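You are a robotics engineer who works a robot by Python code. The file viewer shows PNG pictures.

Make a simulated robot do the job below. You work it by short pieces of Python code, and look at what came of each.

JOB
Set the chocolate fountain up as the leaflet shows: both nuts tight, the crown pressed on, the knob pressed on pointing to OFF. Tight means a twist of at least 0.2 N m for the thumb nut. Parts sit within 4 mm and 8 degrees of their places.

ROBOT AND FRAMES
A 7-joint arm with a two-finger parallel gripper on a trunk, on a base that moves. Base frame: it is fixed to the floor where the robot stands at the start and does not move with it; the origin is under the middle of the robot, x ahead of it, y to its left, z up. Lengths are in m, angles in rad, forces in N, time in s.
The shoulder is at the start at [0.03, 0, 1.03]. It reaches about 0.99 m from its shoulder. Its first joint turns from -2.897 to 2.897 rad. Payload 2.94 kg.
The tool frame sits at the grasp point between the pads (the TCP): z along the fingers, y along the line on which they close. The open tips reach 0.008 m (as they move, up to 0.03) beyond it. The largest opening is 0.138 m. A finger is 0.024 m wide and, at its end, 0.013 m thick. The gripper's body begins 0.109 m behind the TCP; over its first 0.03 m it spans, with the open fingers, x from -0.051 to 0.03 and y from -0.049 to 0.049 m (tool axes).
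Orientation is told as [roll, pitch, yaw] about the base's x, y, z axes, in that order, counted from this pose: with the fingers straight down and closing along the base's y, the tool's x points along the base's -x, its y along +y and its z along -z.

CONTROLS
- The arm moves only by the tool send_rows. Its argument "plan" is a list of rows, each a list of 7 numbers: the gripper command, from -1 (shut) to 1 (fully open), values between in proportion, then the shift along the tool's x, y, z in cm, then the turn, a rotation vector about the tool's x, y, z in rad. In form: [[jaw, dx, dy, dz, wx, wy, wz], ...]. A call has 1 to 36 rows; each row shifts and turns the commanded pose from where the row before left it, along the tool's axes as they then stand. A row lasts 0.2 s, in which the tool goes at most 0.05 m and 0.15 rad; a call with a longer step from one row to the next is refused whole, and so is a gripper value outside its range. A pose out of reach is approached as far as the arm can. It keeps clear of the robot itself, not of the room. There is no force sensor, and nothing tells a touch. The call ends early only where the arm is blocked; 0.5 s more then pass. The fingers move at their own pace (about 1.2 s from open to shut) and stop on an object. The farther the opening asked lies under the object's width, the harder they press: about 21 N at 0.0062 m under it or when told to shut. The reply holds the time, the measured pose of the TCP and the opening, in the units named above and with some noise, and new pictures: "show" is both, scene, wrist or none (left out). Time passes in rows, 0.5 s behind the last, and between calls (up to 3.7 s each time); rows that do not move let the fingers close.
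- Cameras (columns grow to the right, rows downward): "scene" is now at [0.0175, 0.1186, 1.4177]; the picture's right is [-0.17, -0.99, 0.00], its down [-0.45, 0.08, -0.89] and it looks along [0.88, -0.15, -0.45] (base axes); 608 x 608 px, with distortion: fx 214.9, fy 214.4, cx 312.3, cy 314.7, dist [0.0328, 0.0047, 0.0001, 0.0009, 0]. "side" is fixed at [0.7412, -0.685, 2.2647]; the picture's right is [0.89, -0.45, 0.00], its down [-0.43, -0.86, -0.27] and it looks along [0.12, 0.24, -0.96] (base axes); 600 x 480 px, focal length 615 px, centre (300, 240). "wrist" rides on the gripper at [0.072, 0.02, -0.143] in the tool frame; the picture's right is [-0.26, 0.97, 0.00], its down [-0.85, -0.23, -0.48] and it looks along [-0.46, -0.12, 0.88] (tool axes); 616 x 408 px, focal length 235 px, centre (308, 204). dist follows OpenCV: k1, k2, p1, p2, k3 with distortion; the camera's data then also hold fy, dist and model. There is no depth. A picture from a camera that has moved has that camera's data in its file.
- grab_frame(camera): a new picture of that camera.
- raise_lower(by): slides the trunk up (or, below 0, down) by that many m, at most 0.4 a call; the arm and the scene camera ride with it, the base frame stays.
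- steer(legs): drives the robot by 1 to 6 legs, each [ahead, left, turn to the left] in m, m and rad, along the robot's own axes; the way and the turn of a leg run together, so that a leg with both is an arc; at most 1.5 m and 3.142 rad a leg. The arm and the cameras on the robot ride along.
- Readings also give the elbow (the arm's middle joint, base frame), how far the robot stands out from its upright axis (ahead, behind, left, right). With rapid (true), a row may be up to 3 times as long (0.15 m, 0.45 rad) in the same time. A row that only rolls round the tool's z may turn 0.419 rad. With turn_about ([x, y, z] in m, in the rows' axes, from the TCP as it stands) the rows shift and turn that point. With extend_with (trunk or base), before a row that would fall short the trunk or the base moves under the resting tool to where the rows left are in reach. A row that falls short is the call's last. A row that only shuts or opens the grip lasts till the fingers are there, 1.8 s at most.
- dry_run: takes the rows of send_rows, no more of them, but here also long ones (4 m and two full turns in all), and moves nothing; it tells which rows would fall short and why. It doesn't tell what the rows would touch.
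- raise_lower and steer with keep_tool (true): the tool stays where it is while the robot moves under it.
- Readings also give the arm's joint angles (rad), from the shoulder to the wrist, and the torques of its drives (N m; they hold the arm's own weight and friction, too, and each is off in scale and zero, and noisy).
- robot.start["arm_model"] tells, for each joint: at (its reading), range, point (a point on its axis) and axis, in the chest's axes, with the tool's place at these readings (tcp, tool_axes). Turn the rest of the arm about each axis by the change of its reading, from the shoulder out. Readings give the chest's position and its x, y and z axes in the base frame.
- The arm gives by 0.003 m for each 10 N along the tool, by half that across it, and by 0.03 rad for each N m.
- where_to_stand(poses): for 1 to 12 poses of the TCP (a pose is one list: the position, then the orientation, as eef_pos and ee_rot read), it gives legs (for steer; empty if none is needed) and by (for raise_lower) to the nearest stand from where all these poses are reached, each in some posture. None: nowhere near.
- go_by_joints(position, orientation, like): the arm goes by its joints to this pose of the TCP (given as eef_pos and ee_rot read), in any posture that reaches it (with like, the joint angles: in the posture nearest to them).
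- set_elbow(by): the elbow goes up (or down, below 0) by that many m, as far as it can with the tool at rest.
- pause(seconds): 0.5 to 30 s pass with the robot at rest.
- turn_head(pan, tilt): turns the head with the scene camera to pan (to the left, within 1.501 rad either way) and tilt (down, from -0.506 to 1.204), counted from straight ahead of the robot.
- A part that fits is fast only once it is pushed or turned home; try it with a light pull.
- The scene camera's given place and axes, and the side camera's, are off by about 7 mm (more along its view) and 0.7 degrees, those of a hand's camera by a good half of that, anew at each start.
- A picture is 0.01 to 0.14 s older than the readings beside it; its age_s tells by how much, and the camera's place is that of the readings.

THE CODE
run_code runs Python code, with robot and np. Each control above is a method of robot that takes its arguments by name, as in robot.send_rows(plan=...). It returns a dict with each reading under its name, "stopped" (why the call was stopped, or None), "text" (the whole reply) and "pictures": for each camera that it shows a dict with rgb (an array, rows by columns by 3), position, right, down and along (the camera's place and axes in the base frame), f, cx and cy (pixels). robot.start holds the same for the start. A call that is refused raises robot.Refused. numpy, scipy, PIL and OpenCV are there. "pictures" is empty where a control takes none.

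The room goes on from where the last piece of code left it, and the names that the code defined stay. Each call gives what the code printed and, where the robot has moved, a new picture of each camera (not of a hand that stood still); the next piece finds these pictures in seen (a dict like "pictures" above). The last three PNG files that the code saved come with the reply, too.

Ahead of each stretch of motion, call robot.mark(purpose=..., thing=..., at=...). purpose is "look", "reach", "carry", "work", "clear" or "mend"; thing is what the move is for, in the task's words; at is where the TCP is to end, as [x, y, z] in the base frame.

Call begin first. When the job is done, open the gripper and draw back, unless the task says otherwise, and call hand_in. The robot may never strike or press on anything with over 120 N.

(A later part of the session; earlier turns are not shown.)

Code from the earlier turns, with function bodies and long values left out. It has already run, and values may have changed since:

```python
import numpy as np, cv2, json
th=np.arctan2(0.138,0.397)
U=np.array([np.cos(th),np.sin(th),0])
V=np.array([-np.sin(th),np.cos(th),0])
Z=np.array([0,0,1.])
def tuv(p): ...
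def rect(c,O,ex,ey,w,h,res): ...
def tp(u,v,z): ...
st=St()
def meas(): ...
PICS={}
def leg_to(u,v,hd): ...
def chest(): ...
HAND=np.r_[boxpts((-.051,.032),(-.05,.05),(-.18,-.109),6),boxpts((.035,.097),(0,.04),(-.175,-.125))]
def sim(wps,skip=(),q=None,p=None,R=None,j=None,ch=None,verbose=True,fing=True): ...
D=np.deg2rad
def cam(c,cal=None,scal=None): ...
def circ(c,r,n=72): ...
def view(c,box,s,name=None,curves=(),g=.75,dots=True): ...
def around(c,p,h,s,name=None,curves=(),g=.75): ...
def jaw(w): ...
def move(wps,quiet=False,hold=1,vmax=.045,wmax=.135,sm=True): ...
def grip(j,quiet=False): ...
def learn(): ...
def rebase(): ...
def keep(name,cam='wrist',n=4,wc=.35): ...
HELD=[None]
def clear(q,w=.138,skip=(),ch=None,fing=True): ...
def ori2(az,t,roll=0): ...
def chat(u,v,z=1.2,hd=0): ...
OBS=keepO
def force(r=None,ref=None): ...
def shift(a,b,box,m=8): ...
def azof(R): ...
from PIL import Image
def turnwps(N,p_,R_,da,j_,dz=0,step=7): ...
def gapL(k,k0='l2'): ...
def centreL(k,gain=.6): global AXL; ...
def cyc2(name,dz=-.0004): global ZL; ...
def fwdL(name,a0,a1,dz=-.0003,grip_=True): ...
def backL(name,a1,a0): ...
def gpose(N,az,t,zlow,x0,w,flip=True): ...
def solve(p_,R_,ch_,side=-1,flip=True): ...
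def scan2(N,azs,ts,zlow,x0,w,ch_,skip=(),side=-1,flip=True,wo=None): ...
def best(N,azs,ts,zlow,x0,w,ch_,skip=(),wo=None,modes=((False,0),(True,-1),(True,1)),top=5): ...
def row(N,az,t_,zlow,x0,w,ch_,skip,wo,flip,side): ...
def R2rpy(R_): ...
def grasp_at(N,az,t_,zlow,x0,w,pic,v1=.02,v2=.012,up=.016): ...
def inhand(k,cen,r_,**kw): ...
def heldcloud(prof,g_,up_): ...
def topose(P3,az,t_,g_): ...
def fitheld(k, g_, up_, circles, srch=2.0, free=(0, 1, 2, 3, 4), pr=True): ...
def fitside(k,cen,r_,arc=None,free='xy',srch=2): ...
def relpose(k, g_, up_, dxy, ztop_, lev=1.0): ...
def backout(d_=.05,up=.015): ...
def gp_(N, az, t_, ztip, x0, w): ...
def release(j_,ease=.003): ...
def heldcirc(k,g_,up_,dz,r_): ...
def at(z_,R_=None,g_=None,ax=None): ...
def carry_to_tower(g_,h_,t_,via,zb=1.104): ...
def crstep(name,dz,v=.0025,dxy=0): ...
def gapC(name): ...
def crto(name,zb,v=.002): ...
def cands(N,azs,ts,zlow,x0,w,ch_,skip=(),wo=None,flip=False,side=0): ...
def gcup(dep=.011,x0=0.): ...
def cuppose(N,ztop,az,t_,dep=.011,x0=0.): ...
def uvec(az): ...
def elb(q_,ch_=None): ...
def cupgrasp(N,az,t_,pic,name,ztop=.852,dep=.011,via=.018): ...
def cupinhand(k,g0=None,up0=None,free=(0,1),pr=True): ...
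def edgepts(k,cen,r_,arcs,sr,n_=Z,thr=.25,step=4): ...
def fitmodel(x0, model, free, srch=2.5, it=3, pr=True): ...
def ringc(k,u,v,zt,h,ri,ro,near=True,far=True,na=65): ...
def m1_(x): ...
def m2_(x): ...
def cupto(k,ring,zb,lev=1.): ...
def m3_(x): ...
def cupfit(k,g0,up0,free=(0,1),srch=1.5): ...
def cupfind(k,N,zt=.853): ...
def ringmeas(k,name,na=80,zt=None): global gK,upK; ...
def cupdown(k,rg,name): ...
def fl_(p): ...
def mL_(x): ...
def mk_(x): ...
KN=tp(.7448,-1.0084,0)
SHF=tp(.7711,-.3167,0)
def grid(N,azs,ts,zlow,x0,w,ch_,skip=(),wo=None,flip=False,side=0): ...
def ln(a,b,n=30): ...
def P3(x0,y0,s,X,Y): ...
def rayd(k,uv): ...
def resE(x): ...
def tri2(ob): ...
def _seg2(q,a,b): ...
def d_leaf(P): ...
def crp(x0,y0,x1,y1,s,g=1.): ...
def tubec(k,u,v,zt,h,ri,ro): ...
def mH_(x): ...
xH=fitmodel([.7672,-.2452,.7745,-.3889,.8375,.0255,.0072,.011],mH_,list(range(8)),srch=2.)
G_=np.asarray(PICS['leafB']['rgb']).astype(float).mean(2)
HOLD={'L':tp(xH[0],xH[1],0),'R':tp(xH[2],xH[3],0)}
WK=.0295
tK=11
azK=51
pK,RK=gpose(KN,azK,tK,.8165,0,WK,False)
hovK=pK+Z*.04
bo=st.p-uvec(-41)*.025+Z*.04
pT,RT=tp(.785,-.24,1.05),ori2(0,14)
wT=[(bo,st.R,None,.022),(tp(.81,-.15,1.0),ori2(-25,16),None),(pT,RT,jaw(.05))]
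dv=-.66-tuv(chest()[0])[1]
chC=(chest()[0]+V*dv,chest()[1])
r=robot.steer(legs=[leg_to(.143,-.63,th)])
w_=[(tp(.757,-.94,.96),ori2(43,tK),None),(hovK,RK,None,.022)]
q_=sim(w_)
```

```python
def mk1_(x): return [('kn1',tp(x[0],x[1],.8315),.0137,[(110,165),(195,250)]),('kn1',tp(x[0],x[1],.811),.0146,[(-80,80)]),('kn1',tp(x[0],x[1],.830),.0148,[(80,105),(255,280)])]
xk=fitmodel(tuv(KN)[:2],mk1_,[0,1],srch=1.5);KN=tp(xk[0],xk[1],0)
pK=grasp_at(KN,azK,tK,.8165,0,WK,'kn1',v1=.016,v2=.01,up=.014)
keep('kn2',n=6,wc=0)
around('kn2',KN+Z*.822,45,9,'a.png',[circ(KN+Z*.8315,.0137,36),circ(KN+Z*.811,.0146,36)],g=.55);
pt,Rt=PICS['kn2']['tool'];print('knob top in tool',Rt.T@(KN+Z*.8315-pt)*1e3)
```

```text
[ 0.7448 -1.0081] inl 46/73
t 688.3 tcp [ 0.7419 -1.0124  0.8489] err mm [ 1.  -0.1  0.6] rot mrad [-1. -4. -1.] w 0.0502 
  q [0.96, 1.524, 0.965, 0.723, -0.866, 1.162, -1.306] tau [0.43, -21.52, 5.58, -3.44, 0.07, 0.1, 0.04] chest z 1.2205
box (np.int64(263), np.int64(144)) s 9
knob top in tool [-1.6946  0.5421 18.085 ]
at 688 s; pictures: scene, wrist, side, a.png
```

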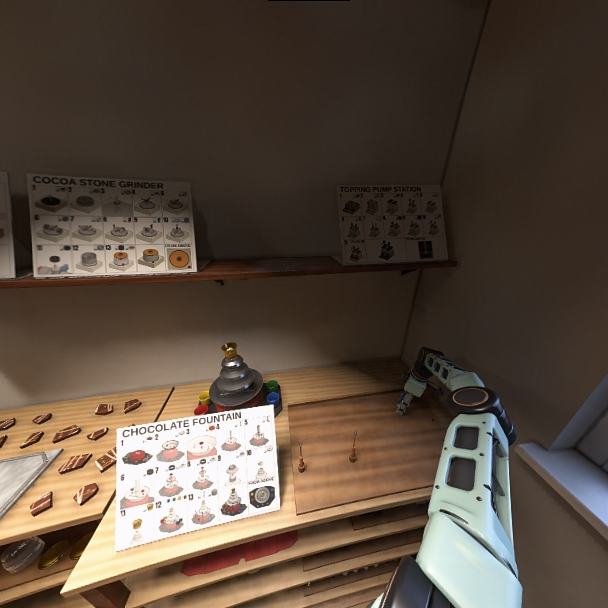

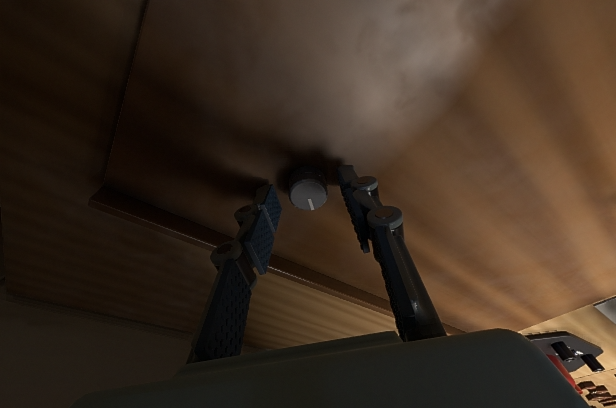

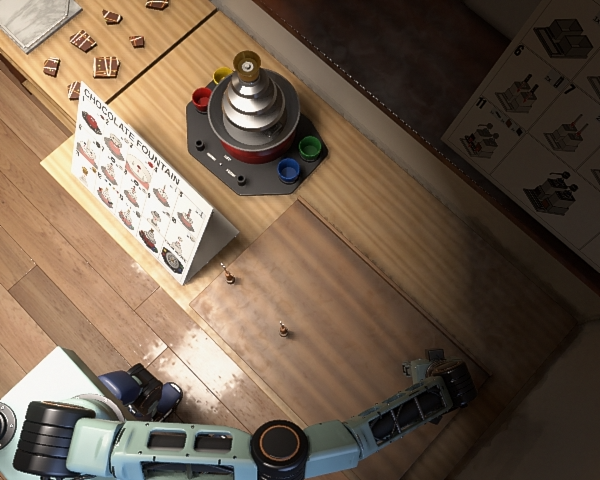

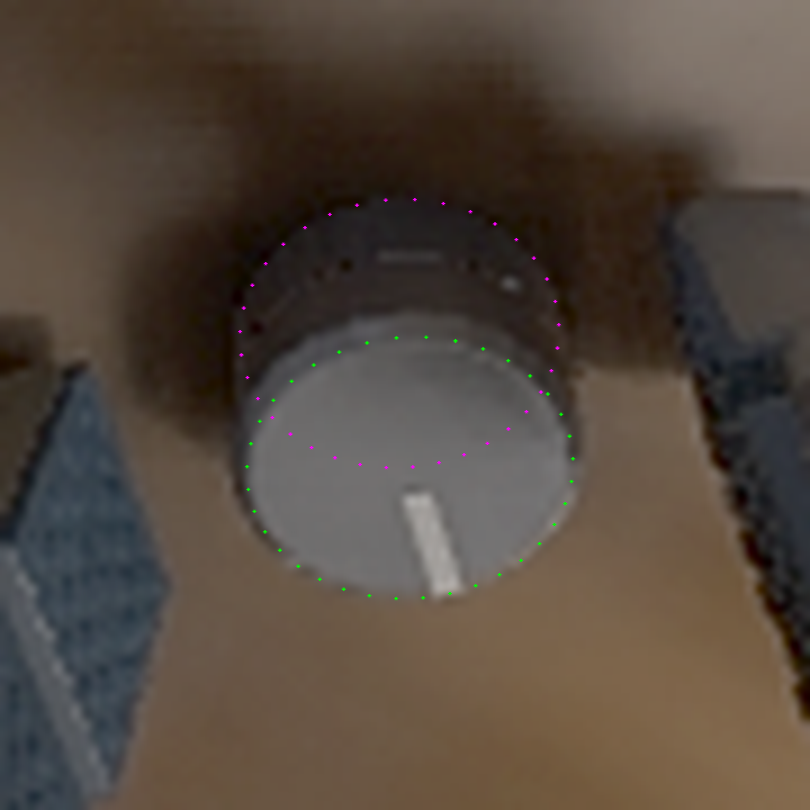

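```python
grip(-1);keep('kn3',n=8,wc=0)
pt,Rt=PICS['kn3']['tool']
def knobfit(k,g0,up0,free=(0,1),srch=1.5): return fitheld(k,g0,up0,[(0,.0137,[(115,165),(195,245)]),(-.0205,.0146,[(-70,70)])],srch=srch,free=free)
gK,upK=knobfit('kn3',Rt.T@(KN+Z*.8315-pt),Rt.T@Z)
def pointer(k,g_,name='b.png'):
    pt,Rt=PICS[k]['tool'];c_=pt+Rt@g_
    im=rect(cam(k),c_+U*.02+V*.02,-V,-U,.04,.04,.0001)[:400,:400];g_=im.astype(float).mean(2);yy,xx=np.mgrid[:400,:400];rr=np.hypot(xx-200,yy-200);m=(rr<120)&(rr>30)
    bg=np.median(g_[m]);w_=np.clip(g_-bg-.35*(g_[m].max()-bg),0,None)*m
    cx_,cy_=(w_*xx).sum()/w_.sum(),(w_*yy).sum()/w_.sum();C_=np.cov(np.c_[xx.ravel(),yy.ravel()].T,aweights=w_.ravel());ev=np.linalg.eigh(C_)[1][:,1];ev*=np.sign(ev@[cx_-200,cy_-200])
    a1,a2=np.degrees(np.arctan2(200-cx_,200-cy_)),np.degrees(np.arctan2(-ev[0],-ev[1]));print(k,'pointer by centroid %.1f by axis %.1f, hand az %.1f'%(a1,a2,azof(Rt)))
    im=(255*(im/255.)**.55).astype(np.uint8).copy();cv2.circle(im,(200,200),137,(0,255,0),1);cv2.line(im,(200,200),(int(200-190*np.sin(D(a2))),int(200-190*np.cos(D(a2)))),(255,0,0),1)
    if name: Image.fromarray(im).resize((700,700)).save(name)
    return a1,a2
pointer('kn3',gK)
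view('kn3',(265,145,350,230),9,'a.png',[heldcirc('kn3',gK,upK,0,.0137),heldcirc('kn3',gK,upK,-.0205,.0146)],g=.55)
KPROF=[(0.,-.0205),(.0148,-.0205),(.0148,0.)]
HELD[0]=heldcloud(KPROF,gK,upK);OBS.pop('knob')
gKb=gK-upK*.0205
chD=chat(.143,-.45,1.225)
for zb in(.99,.95,.92,.89,.86,.84,.822):
    L=[]
    for du in(-.012,-.008,-.004,0,.004,.008):
        for t_ in(0,2,4,6,8,10,12):
            p_,R_=topose(SHF+U*du+Z*zb,3,t_,gKb);q_,e_=solve(p_,R_,chD,0,False)
            cl=sorted([(round(float(x),4),k) for k,x in clear(q_,WK,(),chD).items() if k!='table'])[:2];L.append((cl[0][0],du,t_,cl[0][1],cl[1]))
    L.sort(reverse=True);print(zb,L[:3])
```

```text
t 689.1 tcp [ 0.7419 -1.0126  0.8489] err mm [ 1.  -0.2  0.6] rot mrad [-2. -4. -1.] w 0.0299 
  q [0.96, 1.524, 0.965, 0.723, -0.866, 1.161, -1.304] tau [-0.32, -21.2, 5.79, -4.05, 0.09, 0.17, 0.03] chest z 1.2205
kn3 g [-2.3  0.1 18.2] up(world uv, deg) [-0. -0.] inl 35/58
kn3 pointer by centroid 51.1 by axis 51.0, hand az 49.7
0.99 [(0.0677, -0.012, 10, 'tierLf', (0.0682, 'leaf')), (0.0675, -0.012, 8, 'tierLf', (0.0704, 'tierMf')), (0.0673, -0.012, 6, 'tierLf', (0.0699, 'tierMf'))]
0.95 [(0.0345, -0.012, 6, 'bowl', (0.0363, 'leaf')), (0.0341, -0.012, 4, 'bowl', (0.0409, 'leaf')), (0.0337, -0.012, 2, 'bowl', (0.0458, 'leaf'))]
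0.92 [(0.0172, -0.012, 2, 'bowl', (0.0192, 'leaf')), (0.0169, -0.012, 0, 'bowl', (0.0256, 'leaf')), (0.0134, -0.008, 2, 'bowl', (0.0221, 'leaf'))]
0.89 [(0.0155, -0.012, 0, 'ltop', (0.0178, 'bowl')), (0.0145, -0.008, 0, 'bowl', (0.0195, 'ltop')), (0.0134, -0.008, 2, 'ltop', (0.0149, 'bowl'))]
0.86 [(0.0155, -0.012, 0, 'ltop', (0.0165, 'bowl')), (0.0125, -0.008, 0, 'bowl', (0.0195, 'ltop')), (0.0123, -0.008, 2, 'ltop', (0.0146, 'bowl'))]
0.84 [(0.0163, -0.012, 0, 'ltop', (0.0164, 'bowl')), (0.0148, -0.008, 2, 'ltop', (0.0152, 'bowl')), (0.0144, -0.004, 6, 'leaf', (0.0166, 'bowl'))]
0.822 [(0.0206, -0.012, 4, 'leaf', (0.0231, 'bowl')), (0.0198, -0.008, 6, 'leaf', (0.0224, 'bowl')), (0.0198, -0.012, 2, 'bowl', (0.025, 'leaf'))]
at 689 s; pictures: scene, wrist, side, b.png, a.png
```

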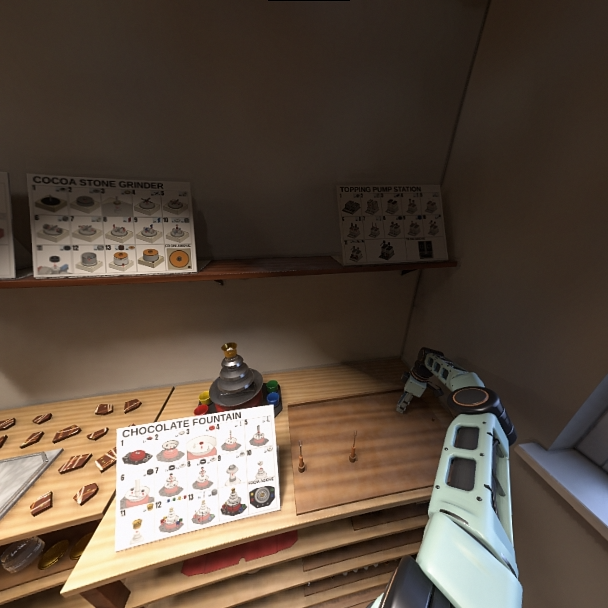

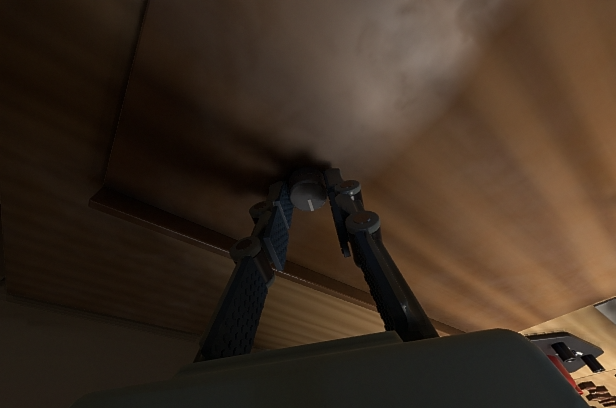

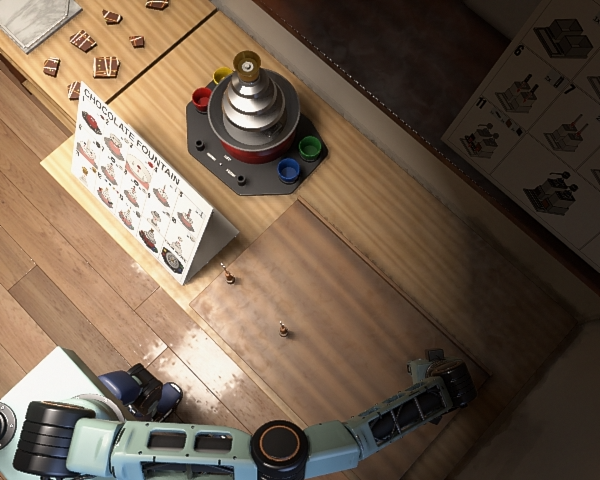

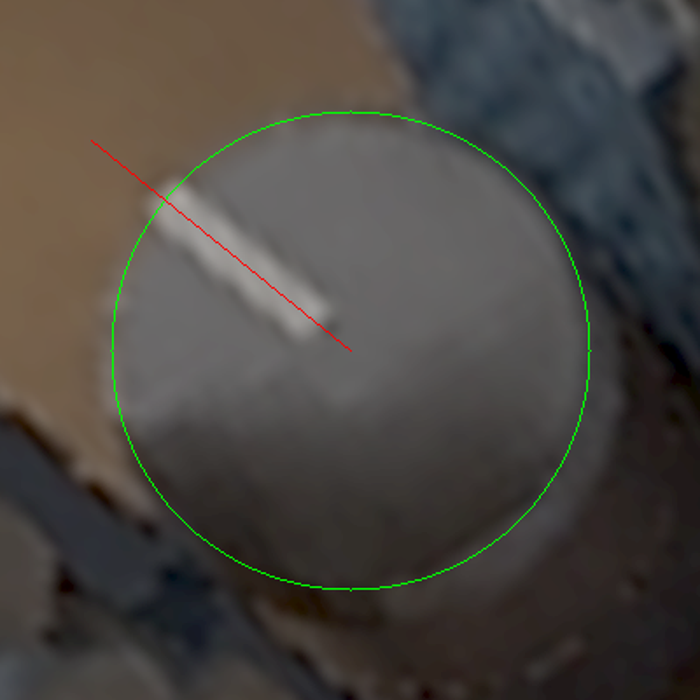

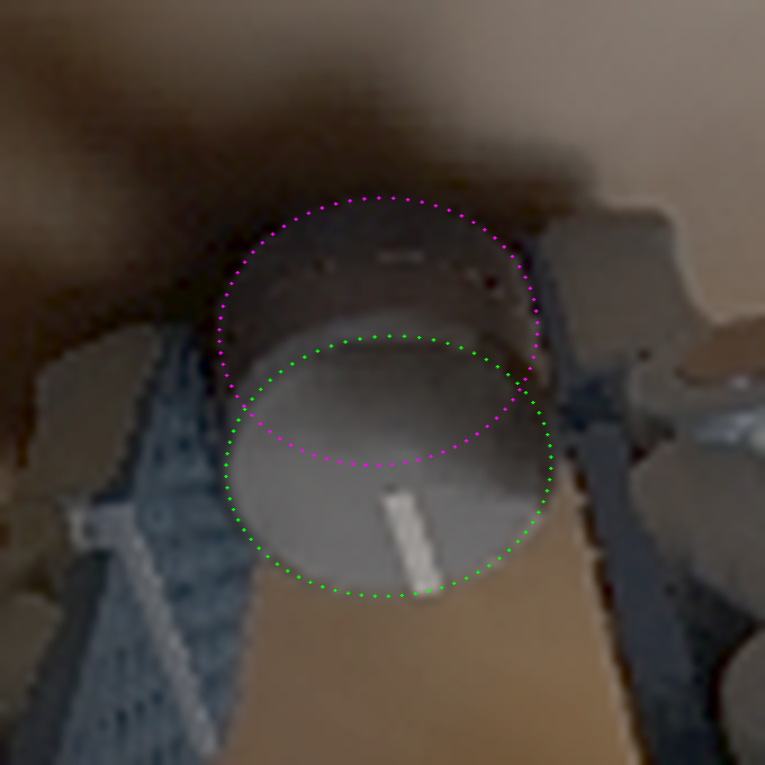

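```python
azP=2.9
pT,RT=topose(tp(.759,-.497,1.0),azP,4,gKb)
wT=[(st.p+Z*.04,st.R,None,.025),(tp(.755,-.86,.98),ori2(35,9),None),(pT,RT,None)]
q_=sim(wT)
dv=-.452-tuv(chest()[0])[1]
print('  drive',[(k,round(float(v),3)) for k,v in[min(clear(q_,WK,(),(chest()[0]+V*dv*s,chest()[1])).items(),key=lambda kv:kv[1]) for s in(.1,.3,.5,.75,1)]])
chD=(chest()[0]+V*dv,chest()[1])
def kpose(du,zb,t_,dv_=0): return topose(SHF+U*du+V*dv_+Z*zb,azP,t_,gKb)
wD=[(*kpose(-.012,.94,1),None),(*kpose(-.0115,.89,0),None),(*kpose(-.0115,.855,.3),None),(*kpose(-.007,.836,4),None),(*kpose(0,.826,10),None),(*kpose(0,.822,11),None),(*kpose(0,.812,11),None)]
p0_,R0_=pT+V*dv,RT
for w in wD:
    q_=sim([w],q=q_,p=p0_,R=R0_,j=-1 if False else jaw(WK),ch=chD);p0_,R0_=w[0],w[1]
```

```text
n 30 ikerr 0.0000 q [ 0.26  0.9   0.83  1.39 -0.72  1.1   0.63] limit margin 0.57 clear [((0.04, 0), 'table')]
  drive [('leaf', 0.09), ('leaf', 0.09), ('leaf', 0.09), ('tierMf', 0.077), ('tierMf', 0.071)]
n 4 ikerr 0.0000 q [ 0.22  1.01  0.78  1.34 -0.75  1.07  0.62] limit margin 0.92 clear [((0.025, 3), 'bowl'), ((0.039, 3), 'leaf'), ((0.042, 3), 'ltop'), ((0.053, 3), 'tierLf')]
n 3 ikerr 0.0000 q [ 0.2   1.1   0.74  1.31 -0.78  1.03  0.63] limit margin 0.95 clear [((0.014, 1), 'bowl'), ((0.016, 2), 'ltop'), ((0.018, 1), 'leaf'), ((0.041, 2), 'motor'), ((0.047, 2), 'tierSf'), ((0.048, 2), 'tierMf')]
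n 2 ikerr 0.0000 q [ 0.18  1.15  0.72  1.31 -0.81  0.97  0.64] limit margin 0.90 clear [((0.015, 1), 'ltop'), ((0.016, 0), 'bowl'), ((0.018, 1), 'leaf'), ((0.032, 1), 'motor'), ((0.034, 1), 'tierMf'), ((0.042, 1), 'holdL')]
n 1 ikerr 0.0000 q [ 0.18  1.15  0.68  1.37 -0.87  0.85  0.71] limit margin 0.91 clear [((0.017, 0), 'bowl'), ((0.017, 0), 'ltop'), ((0.018, 0), 'leaf'), ((0.029, 0), 'motor'), ((0.034, 0), 'holdL'), ((0.034, 0), 'holdR')]
n 2 ikerr 0.0000 q [ 0.16  1.11  0.61  1.48 -0.97  0.68  0.83] limit margin 0.93 clear [((0.017, 0), 'leaf'), ((0.019, 0), 'bowl'), ((0.024, 1), 'motor'), ((0.027, 0), 'ltop'), ((0.033, 1), 'holdR'), ((0.034, 1), 'holdL')]
n 1 ikerr 0.0000 q [ 0.15  1.1   0.59  1.5  -0.99  0.65  0.86] limit margin 0.96 clear [((0.017, 0), 'leaf'), ((0.023, 0), 'bowl'), ((0.024, 0), 'motor'), ((0.031, 0), 'holdR'), ((0.031, 0), 'table'), ((0.032, 0), 'holdL')]
n 1 ikerr 0.0000 q [ 0.15  1.12  0.58  1.5  -1.    0.63  0.87] limit margin 0.94 clear [((0.021, 0), 'table'), ((0.022, 0), 'leaf'), ((0.024, 0), 'motor'), ((0.025, 0), 'bowl'), ((0.029, 0), 'holdR'), ((0.03, 0), 'holdL')]
at 689 s; pictures: none, as the robot has not moved
```

```python
pP,RP=kpose(0,.812,11)
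robot.mark(purpose='carry',thing='knob',at=[float(x) for x in pP])
move(wT)
r=robot.steer(legs=[leg_to(.143,-.452,th)]);st.last=r;print(r['stopped'],r['robot x, y, heading'],tuv(np.array(r['chest position'])))
rebase();print(tuv(st.p),azof(st.R),r['width'])
keep('kn4',n=6);keep('kn4s','scene',n=6)
pt,Rt=PICS['kn4']['tool']
print(shift(PICS['kn3'],PICS['kn4'],(296,186,322,210)))
view('kn4',(0,0,616,408),2,'a.png',[circ(HOLD['L']+Z*.839,.0107,24),circ(HOLD['R']+Z*.839,.0107,24),circ(SHF+Z*.82,.003,12),circ(tp(.9066,-.3116,.919),.1135,120)],g=.6)
around('kn4s',pt-Rt[:,2]*.1,70,7,'b.png',[HAND@Rt.T+pt,ln(tp(.6433,-.48,1.0635),tp(.6433,-.054,1.0635),60)],g=.6);
```

```text
t 693.0 tcp [ 0.7583 -0.498   1.0381] err mm [ 0.3 -0.8 -0.3] rot mrad [-2. -3.  7.] w 0.0299 
  q [0.257, 0.892, 0.824, 1.396, -0.726, 1.089, 0.623] tau [-0.02, -17.2, 6.05, -5.54, -0.14, 0.07, -0.03] chest z 1.2201
None [0.2839, -0.38, 0.335] [ 0.1432 -0.451   1.2218]
[ 0.7579 -0.316   1.0384] 1.2924345858443265 0.0299
[0.0709 0.2714]
box (np.int64(209), np.int64(293)) s 7
at 695 s; pictures: scene, wrist, side, a.png, b.png
```

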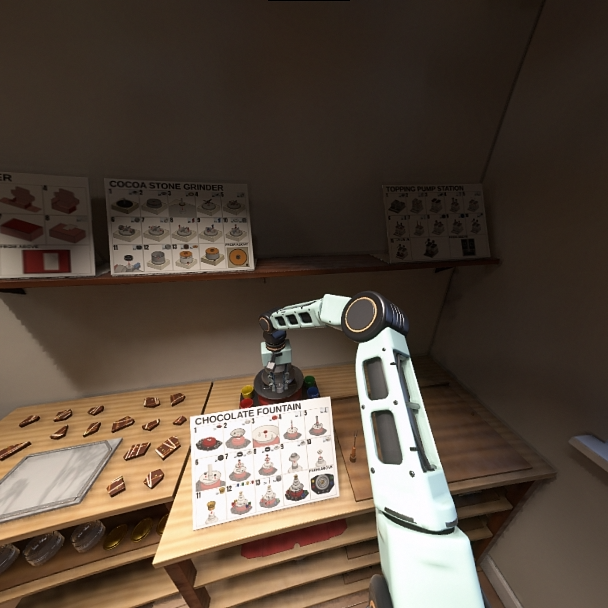

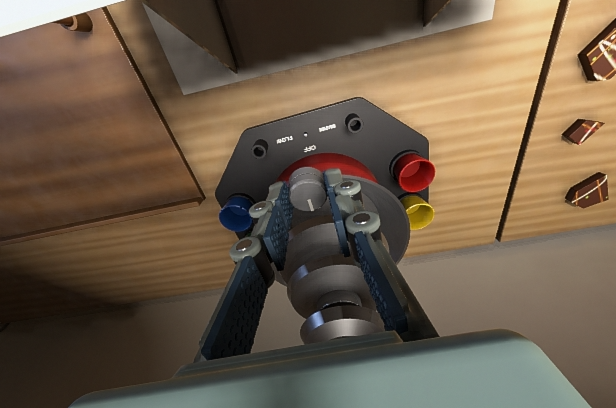

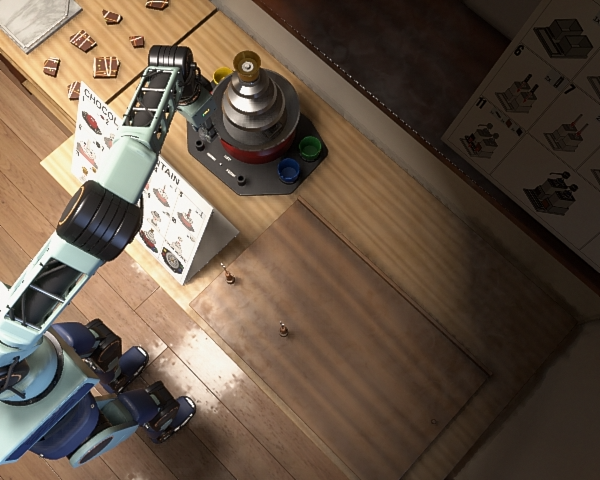

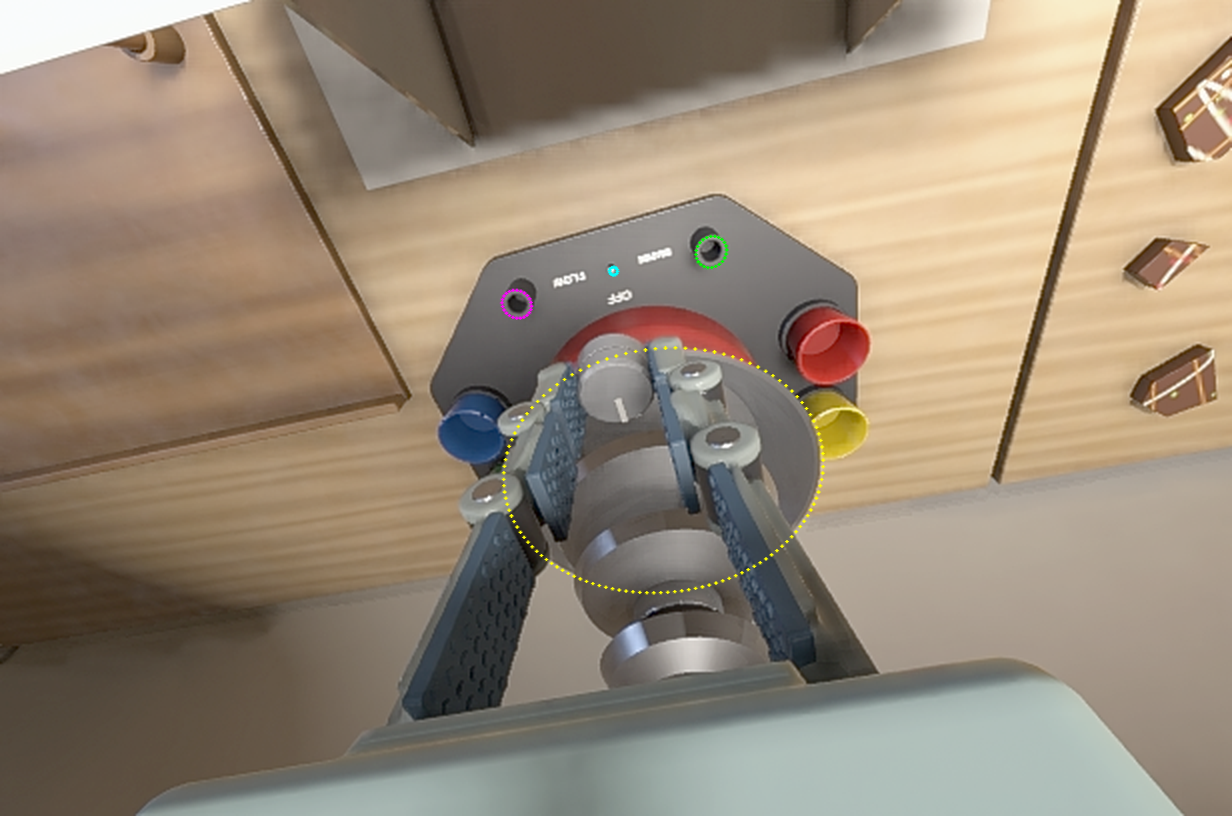

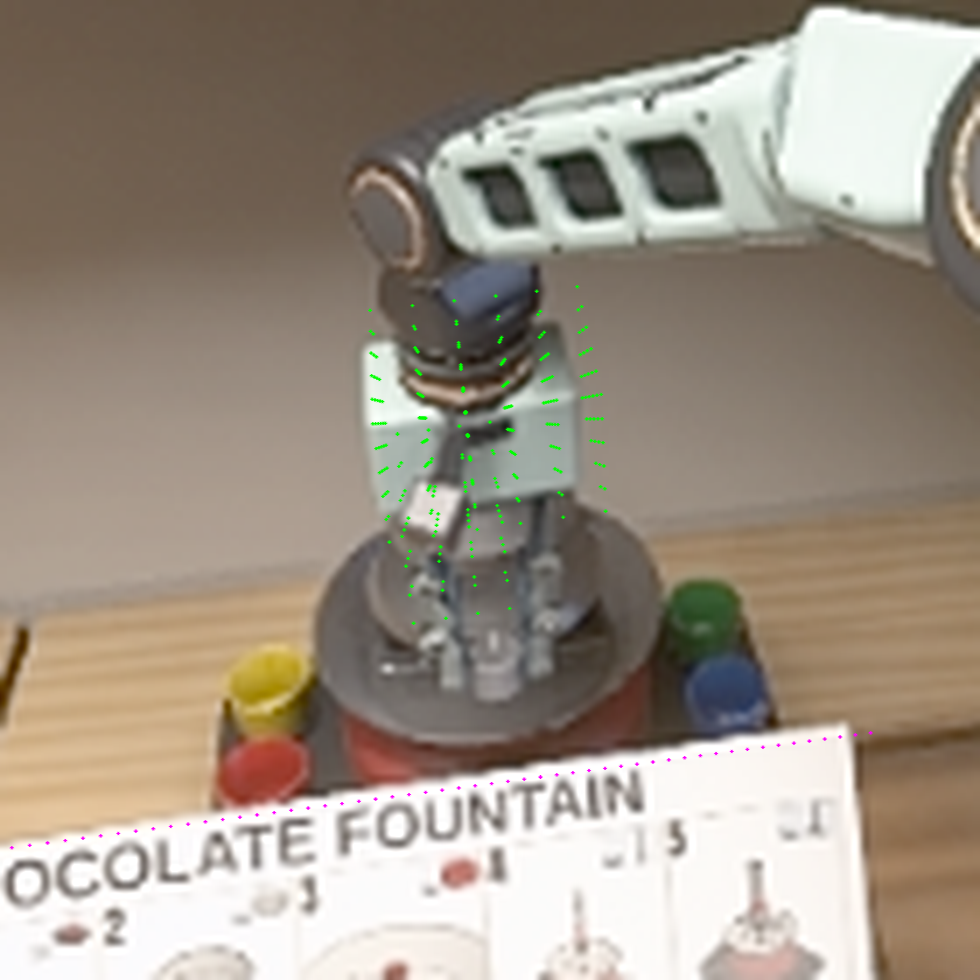

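```python
learn()
wD=[(*kpose(-.012,.94,1),None,.03),(*kpose(-.0115,.89,0),None,.018),(*kpose(-.0115,.856,.3),None,.016),(*kpose(-.007,.838,4),None,.01),(*kpose(-.001,.830,9),None,.005),(*kpose(0,.826,11),None,.003)]
sim(wD)
move(wD,wmax=.04);learn()
keep('kn5',n=8,wc=0)
def mHH(k): return lambda x: tubec(k,x[0],x[1],*x[4:])+tubec(k,x[2],x[3],*x[4:])
x5_=fitmodel(xH,mHH('kn5'),[0,1,2,3],srch=2.5);print('spacing',np.hypot(*(x5_[2:4]-x5_[:2])),'yaw',np.degrees(np.arctan2(x5_[2]-x5_[0],x5_[1]-x5_[3])))
x5b=fitmodel(x5_,mHH('kn5'),[0,1,2,3,5,6,7],srch=1.5)
g_,u_=knobfit('kn5',gK,upK);pt,Rt=PICS['kn5']['tool'];print('knob bottom',tuv(pt+Rt@(g_-u_*.0205)),'shaft',(x5_[:2]+x5_[2:4])/2)
pointer('kn5',g_)
view('kn5',(170,100,450,240),6,'a.png',[heldcirc('kn5',g_,u_,0,.0137),heldcirc('kn5',g_,u_,-.0205,.0146)]+[circ(c_,r_,36) for k,c_,r_,a_ in mHH('kn5')(x5_)],g=.55);
```

```text
n 15 ikerr 0.0000 q [ 0.15  1.09  0.59  1.51 -0.98  0.65  0.86] limit margin 0.91 clear [((0.01, 9), 'ltop'), ((0.014, 4), 'bowl'), ((0.015, 9), 'leaf'), ((0.024, 12), 'motor'), ((0.034, 8), 'tierMf'), ((0.035, 14), 'table')]
t 699.2 tcp [ 0.7652 -0.3169  0.8625] err mm [-0.2  0.3 -1.4] rot mrad [5. 2. 0.] w 0.0299 
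  q [0.157, 1.093, 0.59, 1.513, -0.979, 0.642, 0.855] tau [-0.98, -17.93, 4.68, -4.49, -0.36, -0.06, 0.07] chest z 1.2222
[ 0.7663 -0.2464  0.773  -0.3883  0.8392  0.0268  0.0066  0.0107] inl 300/332
spacing 0.14211589113486417 yaw 2.7140755982256346
[ 0.7662 -0.2464  0.7729 -0.3882  0.8392  0.0267  0.0067  0.0105] inl 323/331
kn5 g [-2.1  0.  18.2] up(world uv, deg) [ 0.2  -0.53] inl 53/58
knob bottom [ 0.7706 -0.3163  0.8246] shaft [ 0.7697 -0.3173]
kn5 pointer by centroid -178.7 by axis 93.4, hand az 4.4
at 699 s; pictures: scene, wrist, side, b.png, a.png
```

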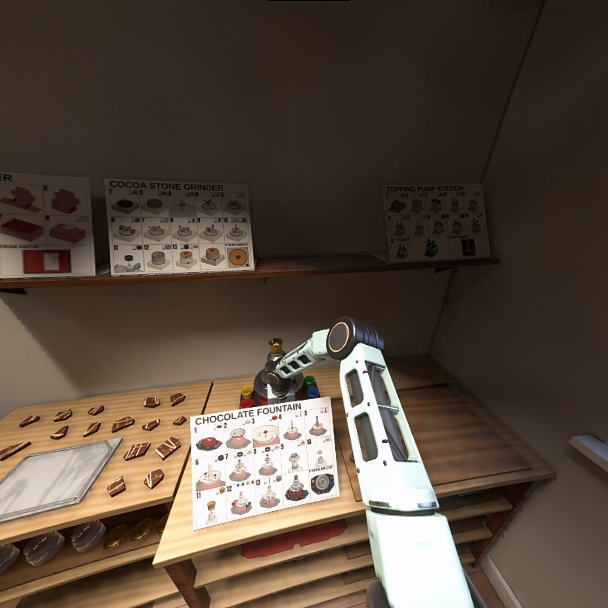

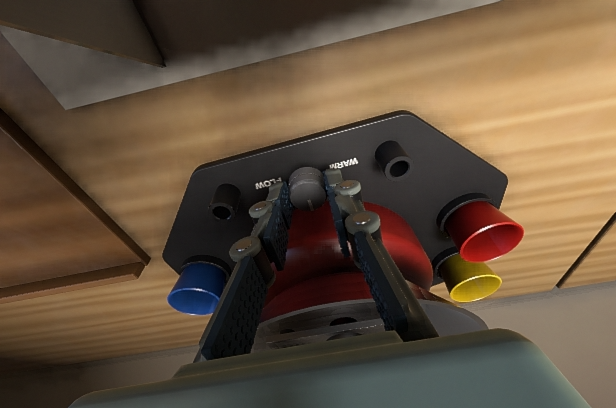

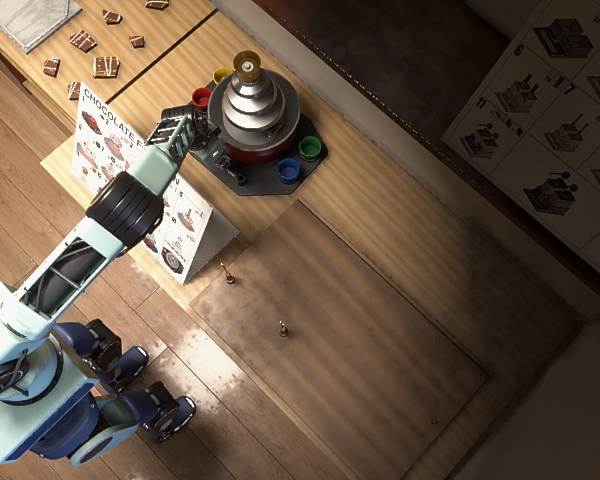

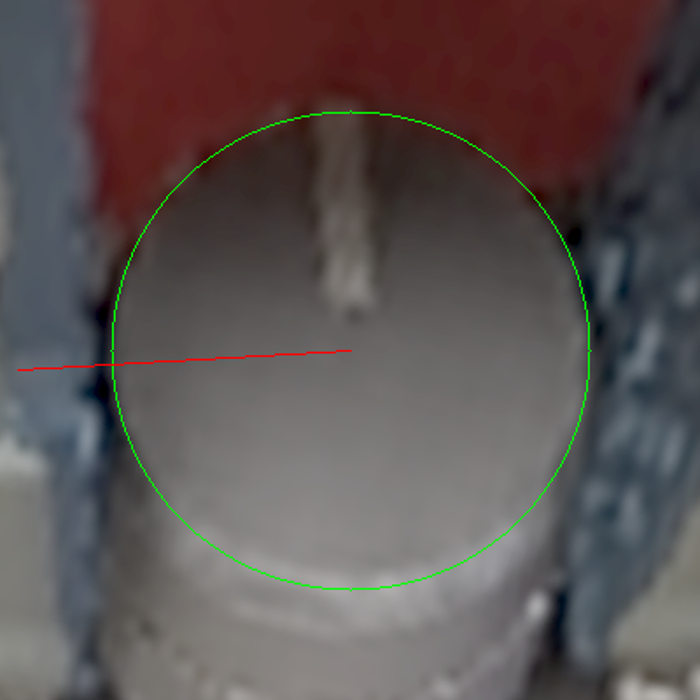

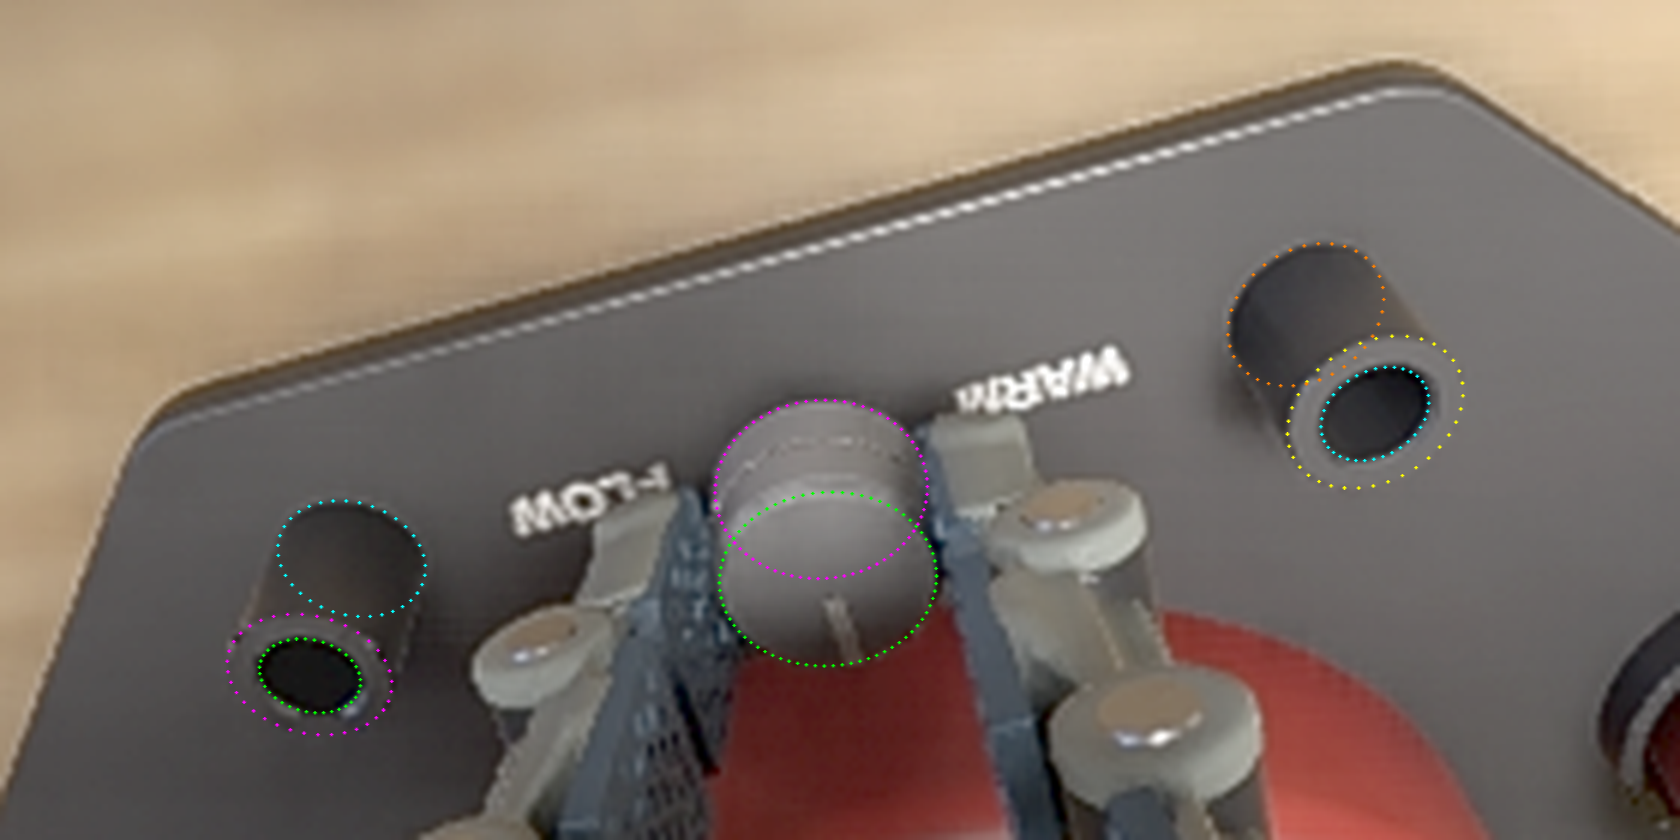

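```python
for zt in(.8392,.838,.837):
    o=[]
    for k in('kn4','kn5','tv1','rc1'):
        x0_=x5b.copy();x0_[4]=zt;x0_[5]=zt-.812
        if k!='kn5': x0_[:4]=xH[:4]
        x_=fitmodel(x0_,mHH(k),[0,1,2,3,5],srch=2.5 if k=='kn5' else 1.8,pr=False);o.append('%s sp %.4f mid %.4f %.4f h %.4f'%(k,np.hypot(*(x_[2:4]-x_[:2])),*(x_[:2]+x_[2:4])/2,x_[5]))
    print(zt,o)
ims=[]
for k in('kn4','tv1'):
    x0_=xH.copy();x_=fitmodel(x0_,mHH(k),[0,1,2,3],srch=1.8,pr=False);m_=(x_[:2]+x_[2:4])/2
    ims.append(around(k,tp(*m_,.817),10,40,None,[circ(tp(*m_,.8205),.003,16),circ(tp(*m_,.8124),.003,16)],g=.6))
Image.fromarray(np.hstack(ims)).save('a.png')
def mS_(x): return [(k,tp(x[0],x[1],x[2]),x[3],[(-75,75)]) for k in('gc3','bc3','bc4','yc4','yc5','rc2','rc3')]
print(fitmodel([.7711,-.3175,.8124,.003],mS_,[0,1,3],srch=1.5))
```

```text
0.8392 ['kn4 sp 0.1436 mid 0.7702 -0.3182 h 0.0270', 'kn5 sp 0.1420 mid 0.7696 -0.3173 h 0.0267', 'tv1 sp 0.1439 mid 0.7698 -0.3191 h 0.0271', 'rc1 sp 0.1423 mid 0.7704 -0.3204 h 0.0265']
0.838 ['kn4 sp 0.1441 mid 0.7705 -0.3182 h 0.0271', 'kn5 sp 0.1431 mid 0.7704 -0.3174 h 0.0270', 'tv1 sp 0.1444 mid 0.7701 -0.3195 h 0.0272', 'rc1 sp 0.1432 mid 0.7712 -0.3189 h 0.0267']
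0.837 ['kn4 sp 0.1445 mid 0.7707 -0.3183 h 0.0271', 'kn5 sp 0.1441 mid 0.7711 -0.3176 h 0.0273', 'tv1 sp 0.1448 mid 0.7704 -0.3198 h 0.0274', 'rc1 sp 0.1440 mid 0.7718 -0.3175 h 0.0269']
box (np.int64(295), np.int64(124)) s 40
box (np.int64(230), np.int64(93)) s 40
[ 0.7716 -0.318   0.8124  0.0028] inl 146/235
[ 0.7716 -0.318   0.8124  0.0028]
at 699 s; pictures: a.png
```

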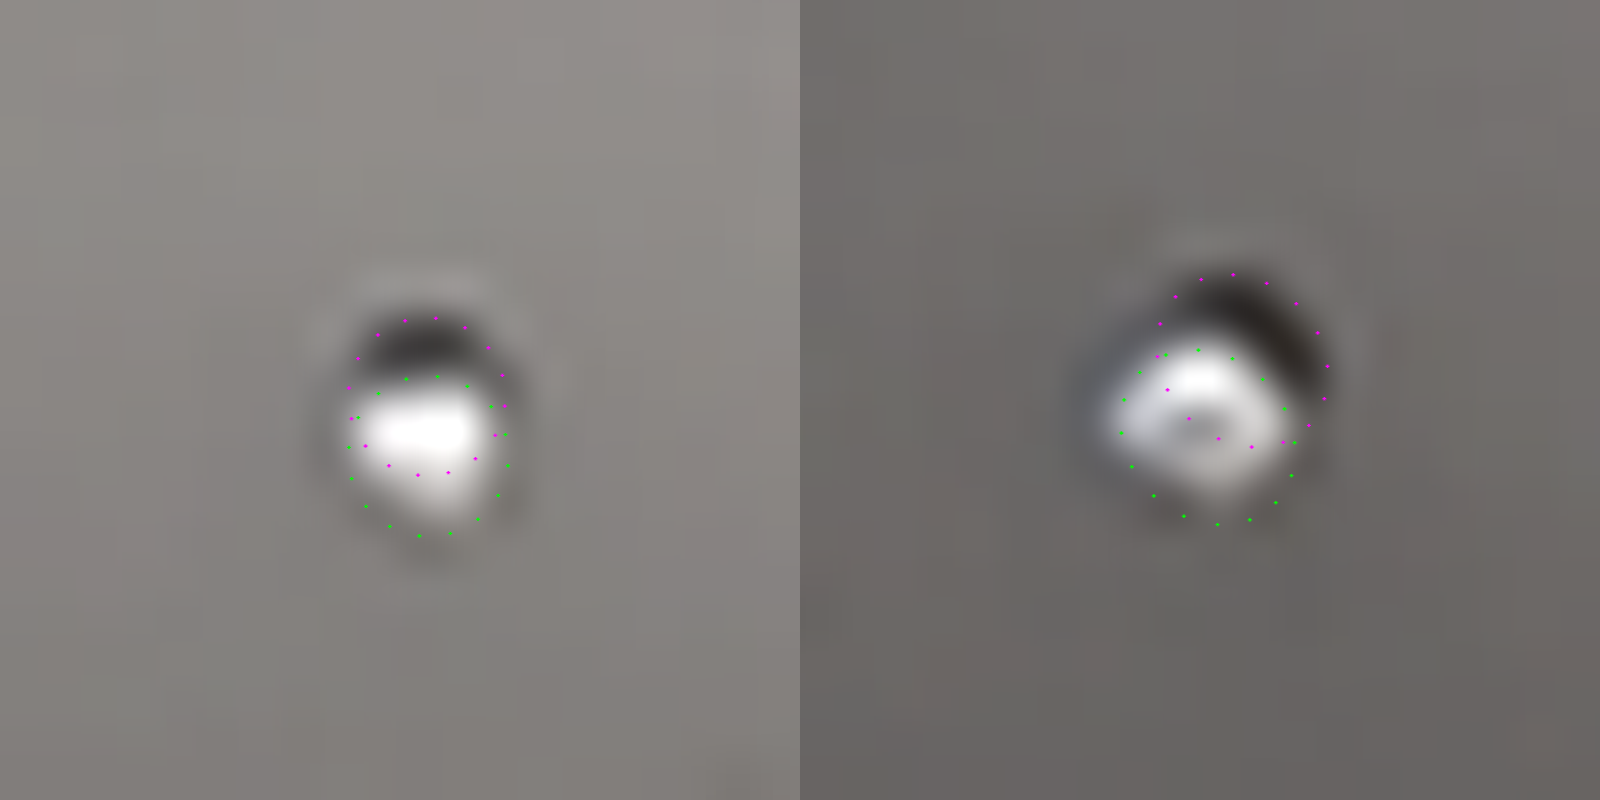

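```python
gK=g_;gKb=gK-upK*.0205
SHF=tp(.7708,-.3175,0)
REFK=np.array(st.last['joint torques'])
def knstat(name):
    keep(name,n=6,wc=0);pt,Rt=PICS[name]['tool']
    x0_=x5b.copy();x0_[4]=.837;x0_[5]=.027;x0_[:4]+=[.0015,.0008,.0015,-.0012]
    x_=fitmodel(x0_,mHH(name),[0,1,2,3],srch=2.5,pr=False)
    print(name,'cmd z %.4f'%(st.p+st.R@gKb)[2],'knob bottom',tuv(pt+Rt@gKb),'shaft',np.round((x_[:2]+x_[2:4])/2,4),'sp %.4f'%np.hypot(*(x_[2:4]-x_[:2])),'F',force(st.last,REFK),'in hand',shift(PICS['kn5'],PICS[name],(292,165,320,190)))
robot.mark(purpose='work',thing='knob',at=[float(x) for x in st.p-Z*.014])
pt,Rt=PICS['kn5']['tool'];p1,R1=relpose('kn5',gKb,upK,(SHF-(pt+Rt@gKb))*[1,1,0],.8215,1.)
move([(p1,R1,None,.002),(p1-Z*.005,R1,None,.002)],quiet=True)
knstat('kn6')
view('kn6',(240,130,380,230),8,'a.png',[],g=.55);
```

```text
kn6 cmd z 0.8175 knob bottom [ 0.7716 -0.3178  0.8176] shaft [ 0.7724 -0.3181] sp 0.1449 F [ 0.19 -1.16  1.6   0.28  0.23  0.08] in hand [0.0282 0.0262]
at 701 s; pictures: scene, wrist, side, a.png
```

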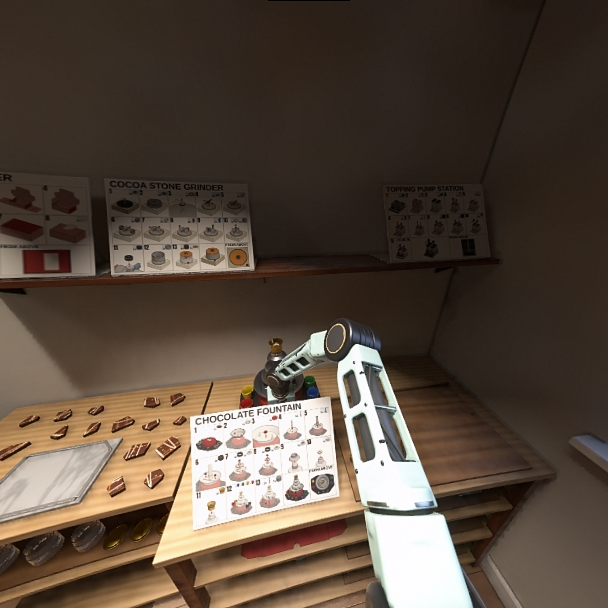

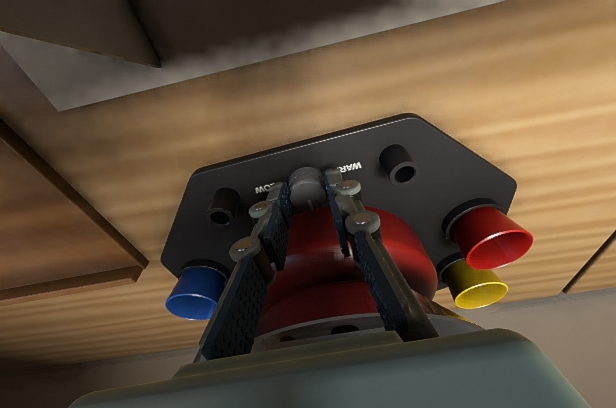

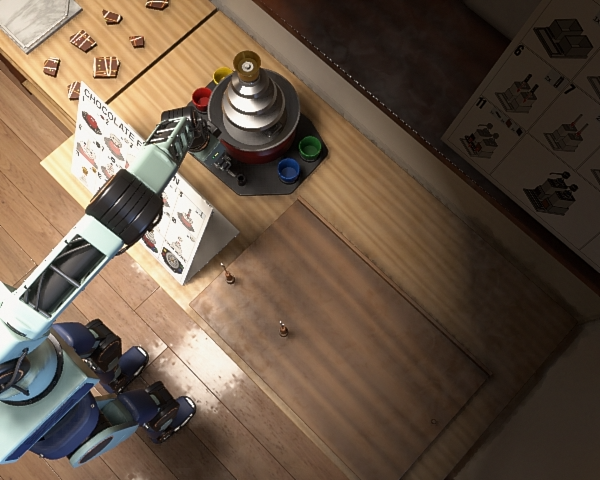

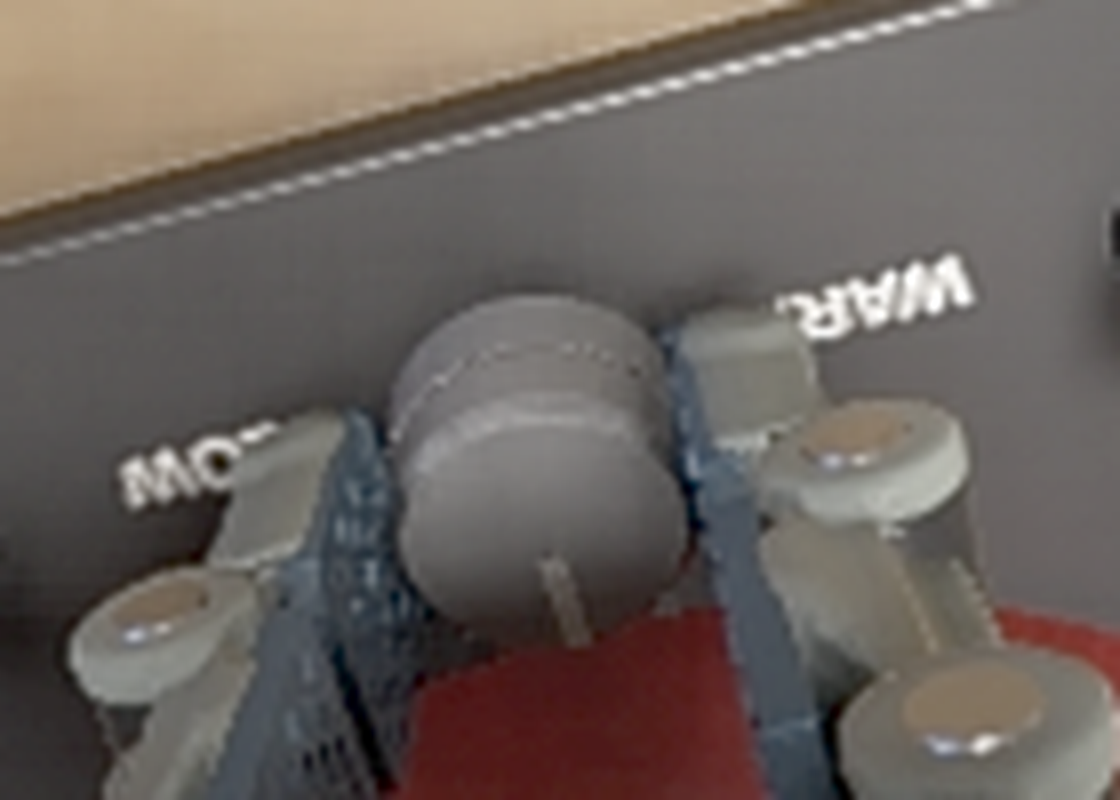

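```python
def knto(name,dz,v=.002):
    move([(st.p+Z*dz,None,None,v)],hold=0,quiet=True);knstat(name)
    pt,Rt=PICS[name]['tool'];x0_=x5b.copy();x0_[4]=.8375;x0_[5]=.027;x0_[:4]+=[.0015,.0008,.0015,-.0012]
    x_=fitmodel(x0_,mHH(name),[0,1,2,3],srch=2.5,pr=False);sp=np.hypot(*(x_[2:4]-x_[:2]));hc=cam(name)['position'][2]-.8375
    ztop=.8375-hc*(.144/sp-1);print('     knob bottom above plate by picture %.1f mm'%(((pt+Rt@gKb)[2]-(ztop-.027))*1e3))
knto('kn7',-.006)
```

```text
kn7 cmd z 0.8115 knob bottom [ 0.7722 -0.318   0.812 ] shaft [ 0.7731 -0.3184] sp 0.1457 F [-0.37 -0.65  0.32  0.2   0.01  0.03] in hand [0.0434 0.0382]
     knob bottom above plate by picture 0.4 mm
at 702 s; pictures: scene, wrist, side
```

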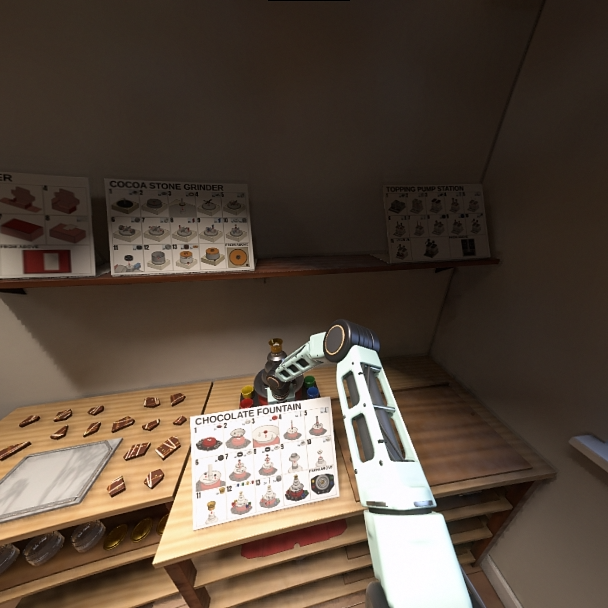

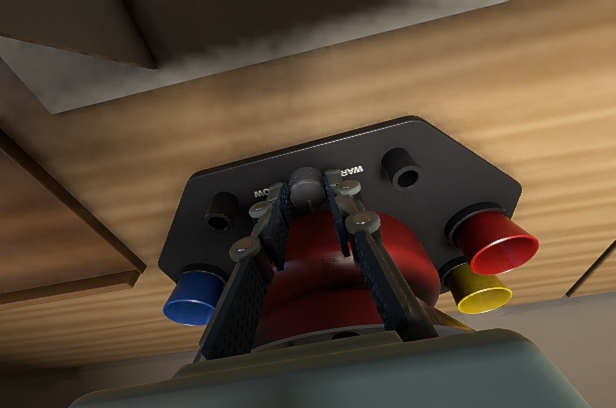

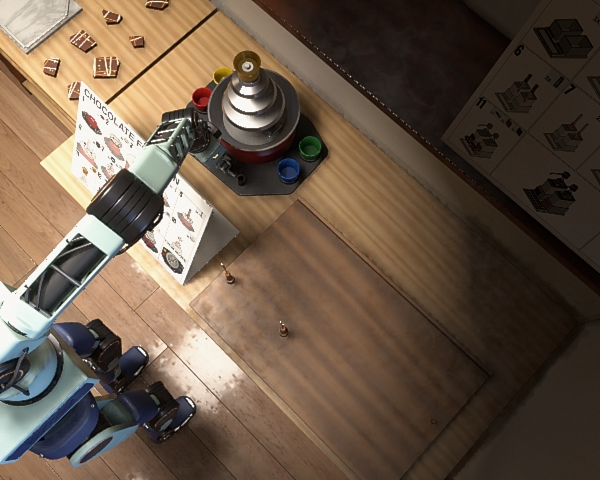

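```python
knto('kn8',-.004)
print(shift(PICS['kn7'],PICS['kn8'],(338,160,368,180)),shift(PICS['kn6'],PICS['kn7'],(340,158,368,178)))
```

```text
kn8 cmd z 0.8075 knob bottom [ 0.7706 -0.3176  0.8109] shaft [ 0.7715 -0.3177] sp 0.1455 F [ 1.43 -0.49 -5.18  0.26  0.32  0.08] in hand [0.0918 0.0744]
     knob bottom above plate by picture -0.6 mm
[0.617  0.5071] [1.3352 3.6955]
at 703 s; pictures: scene, wrist, side
```

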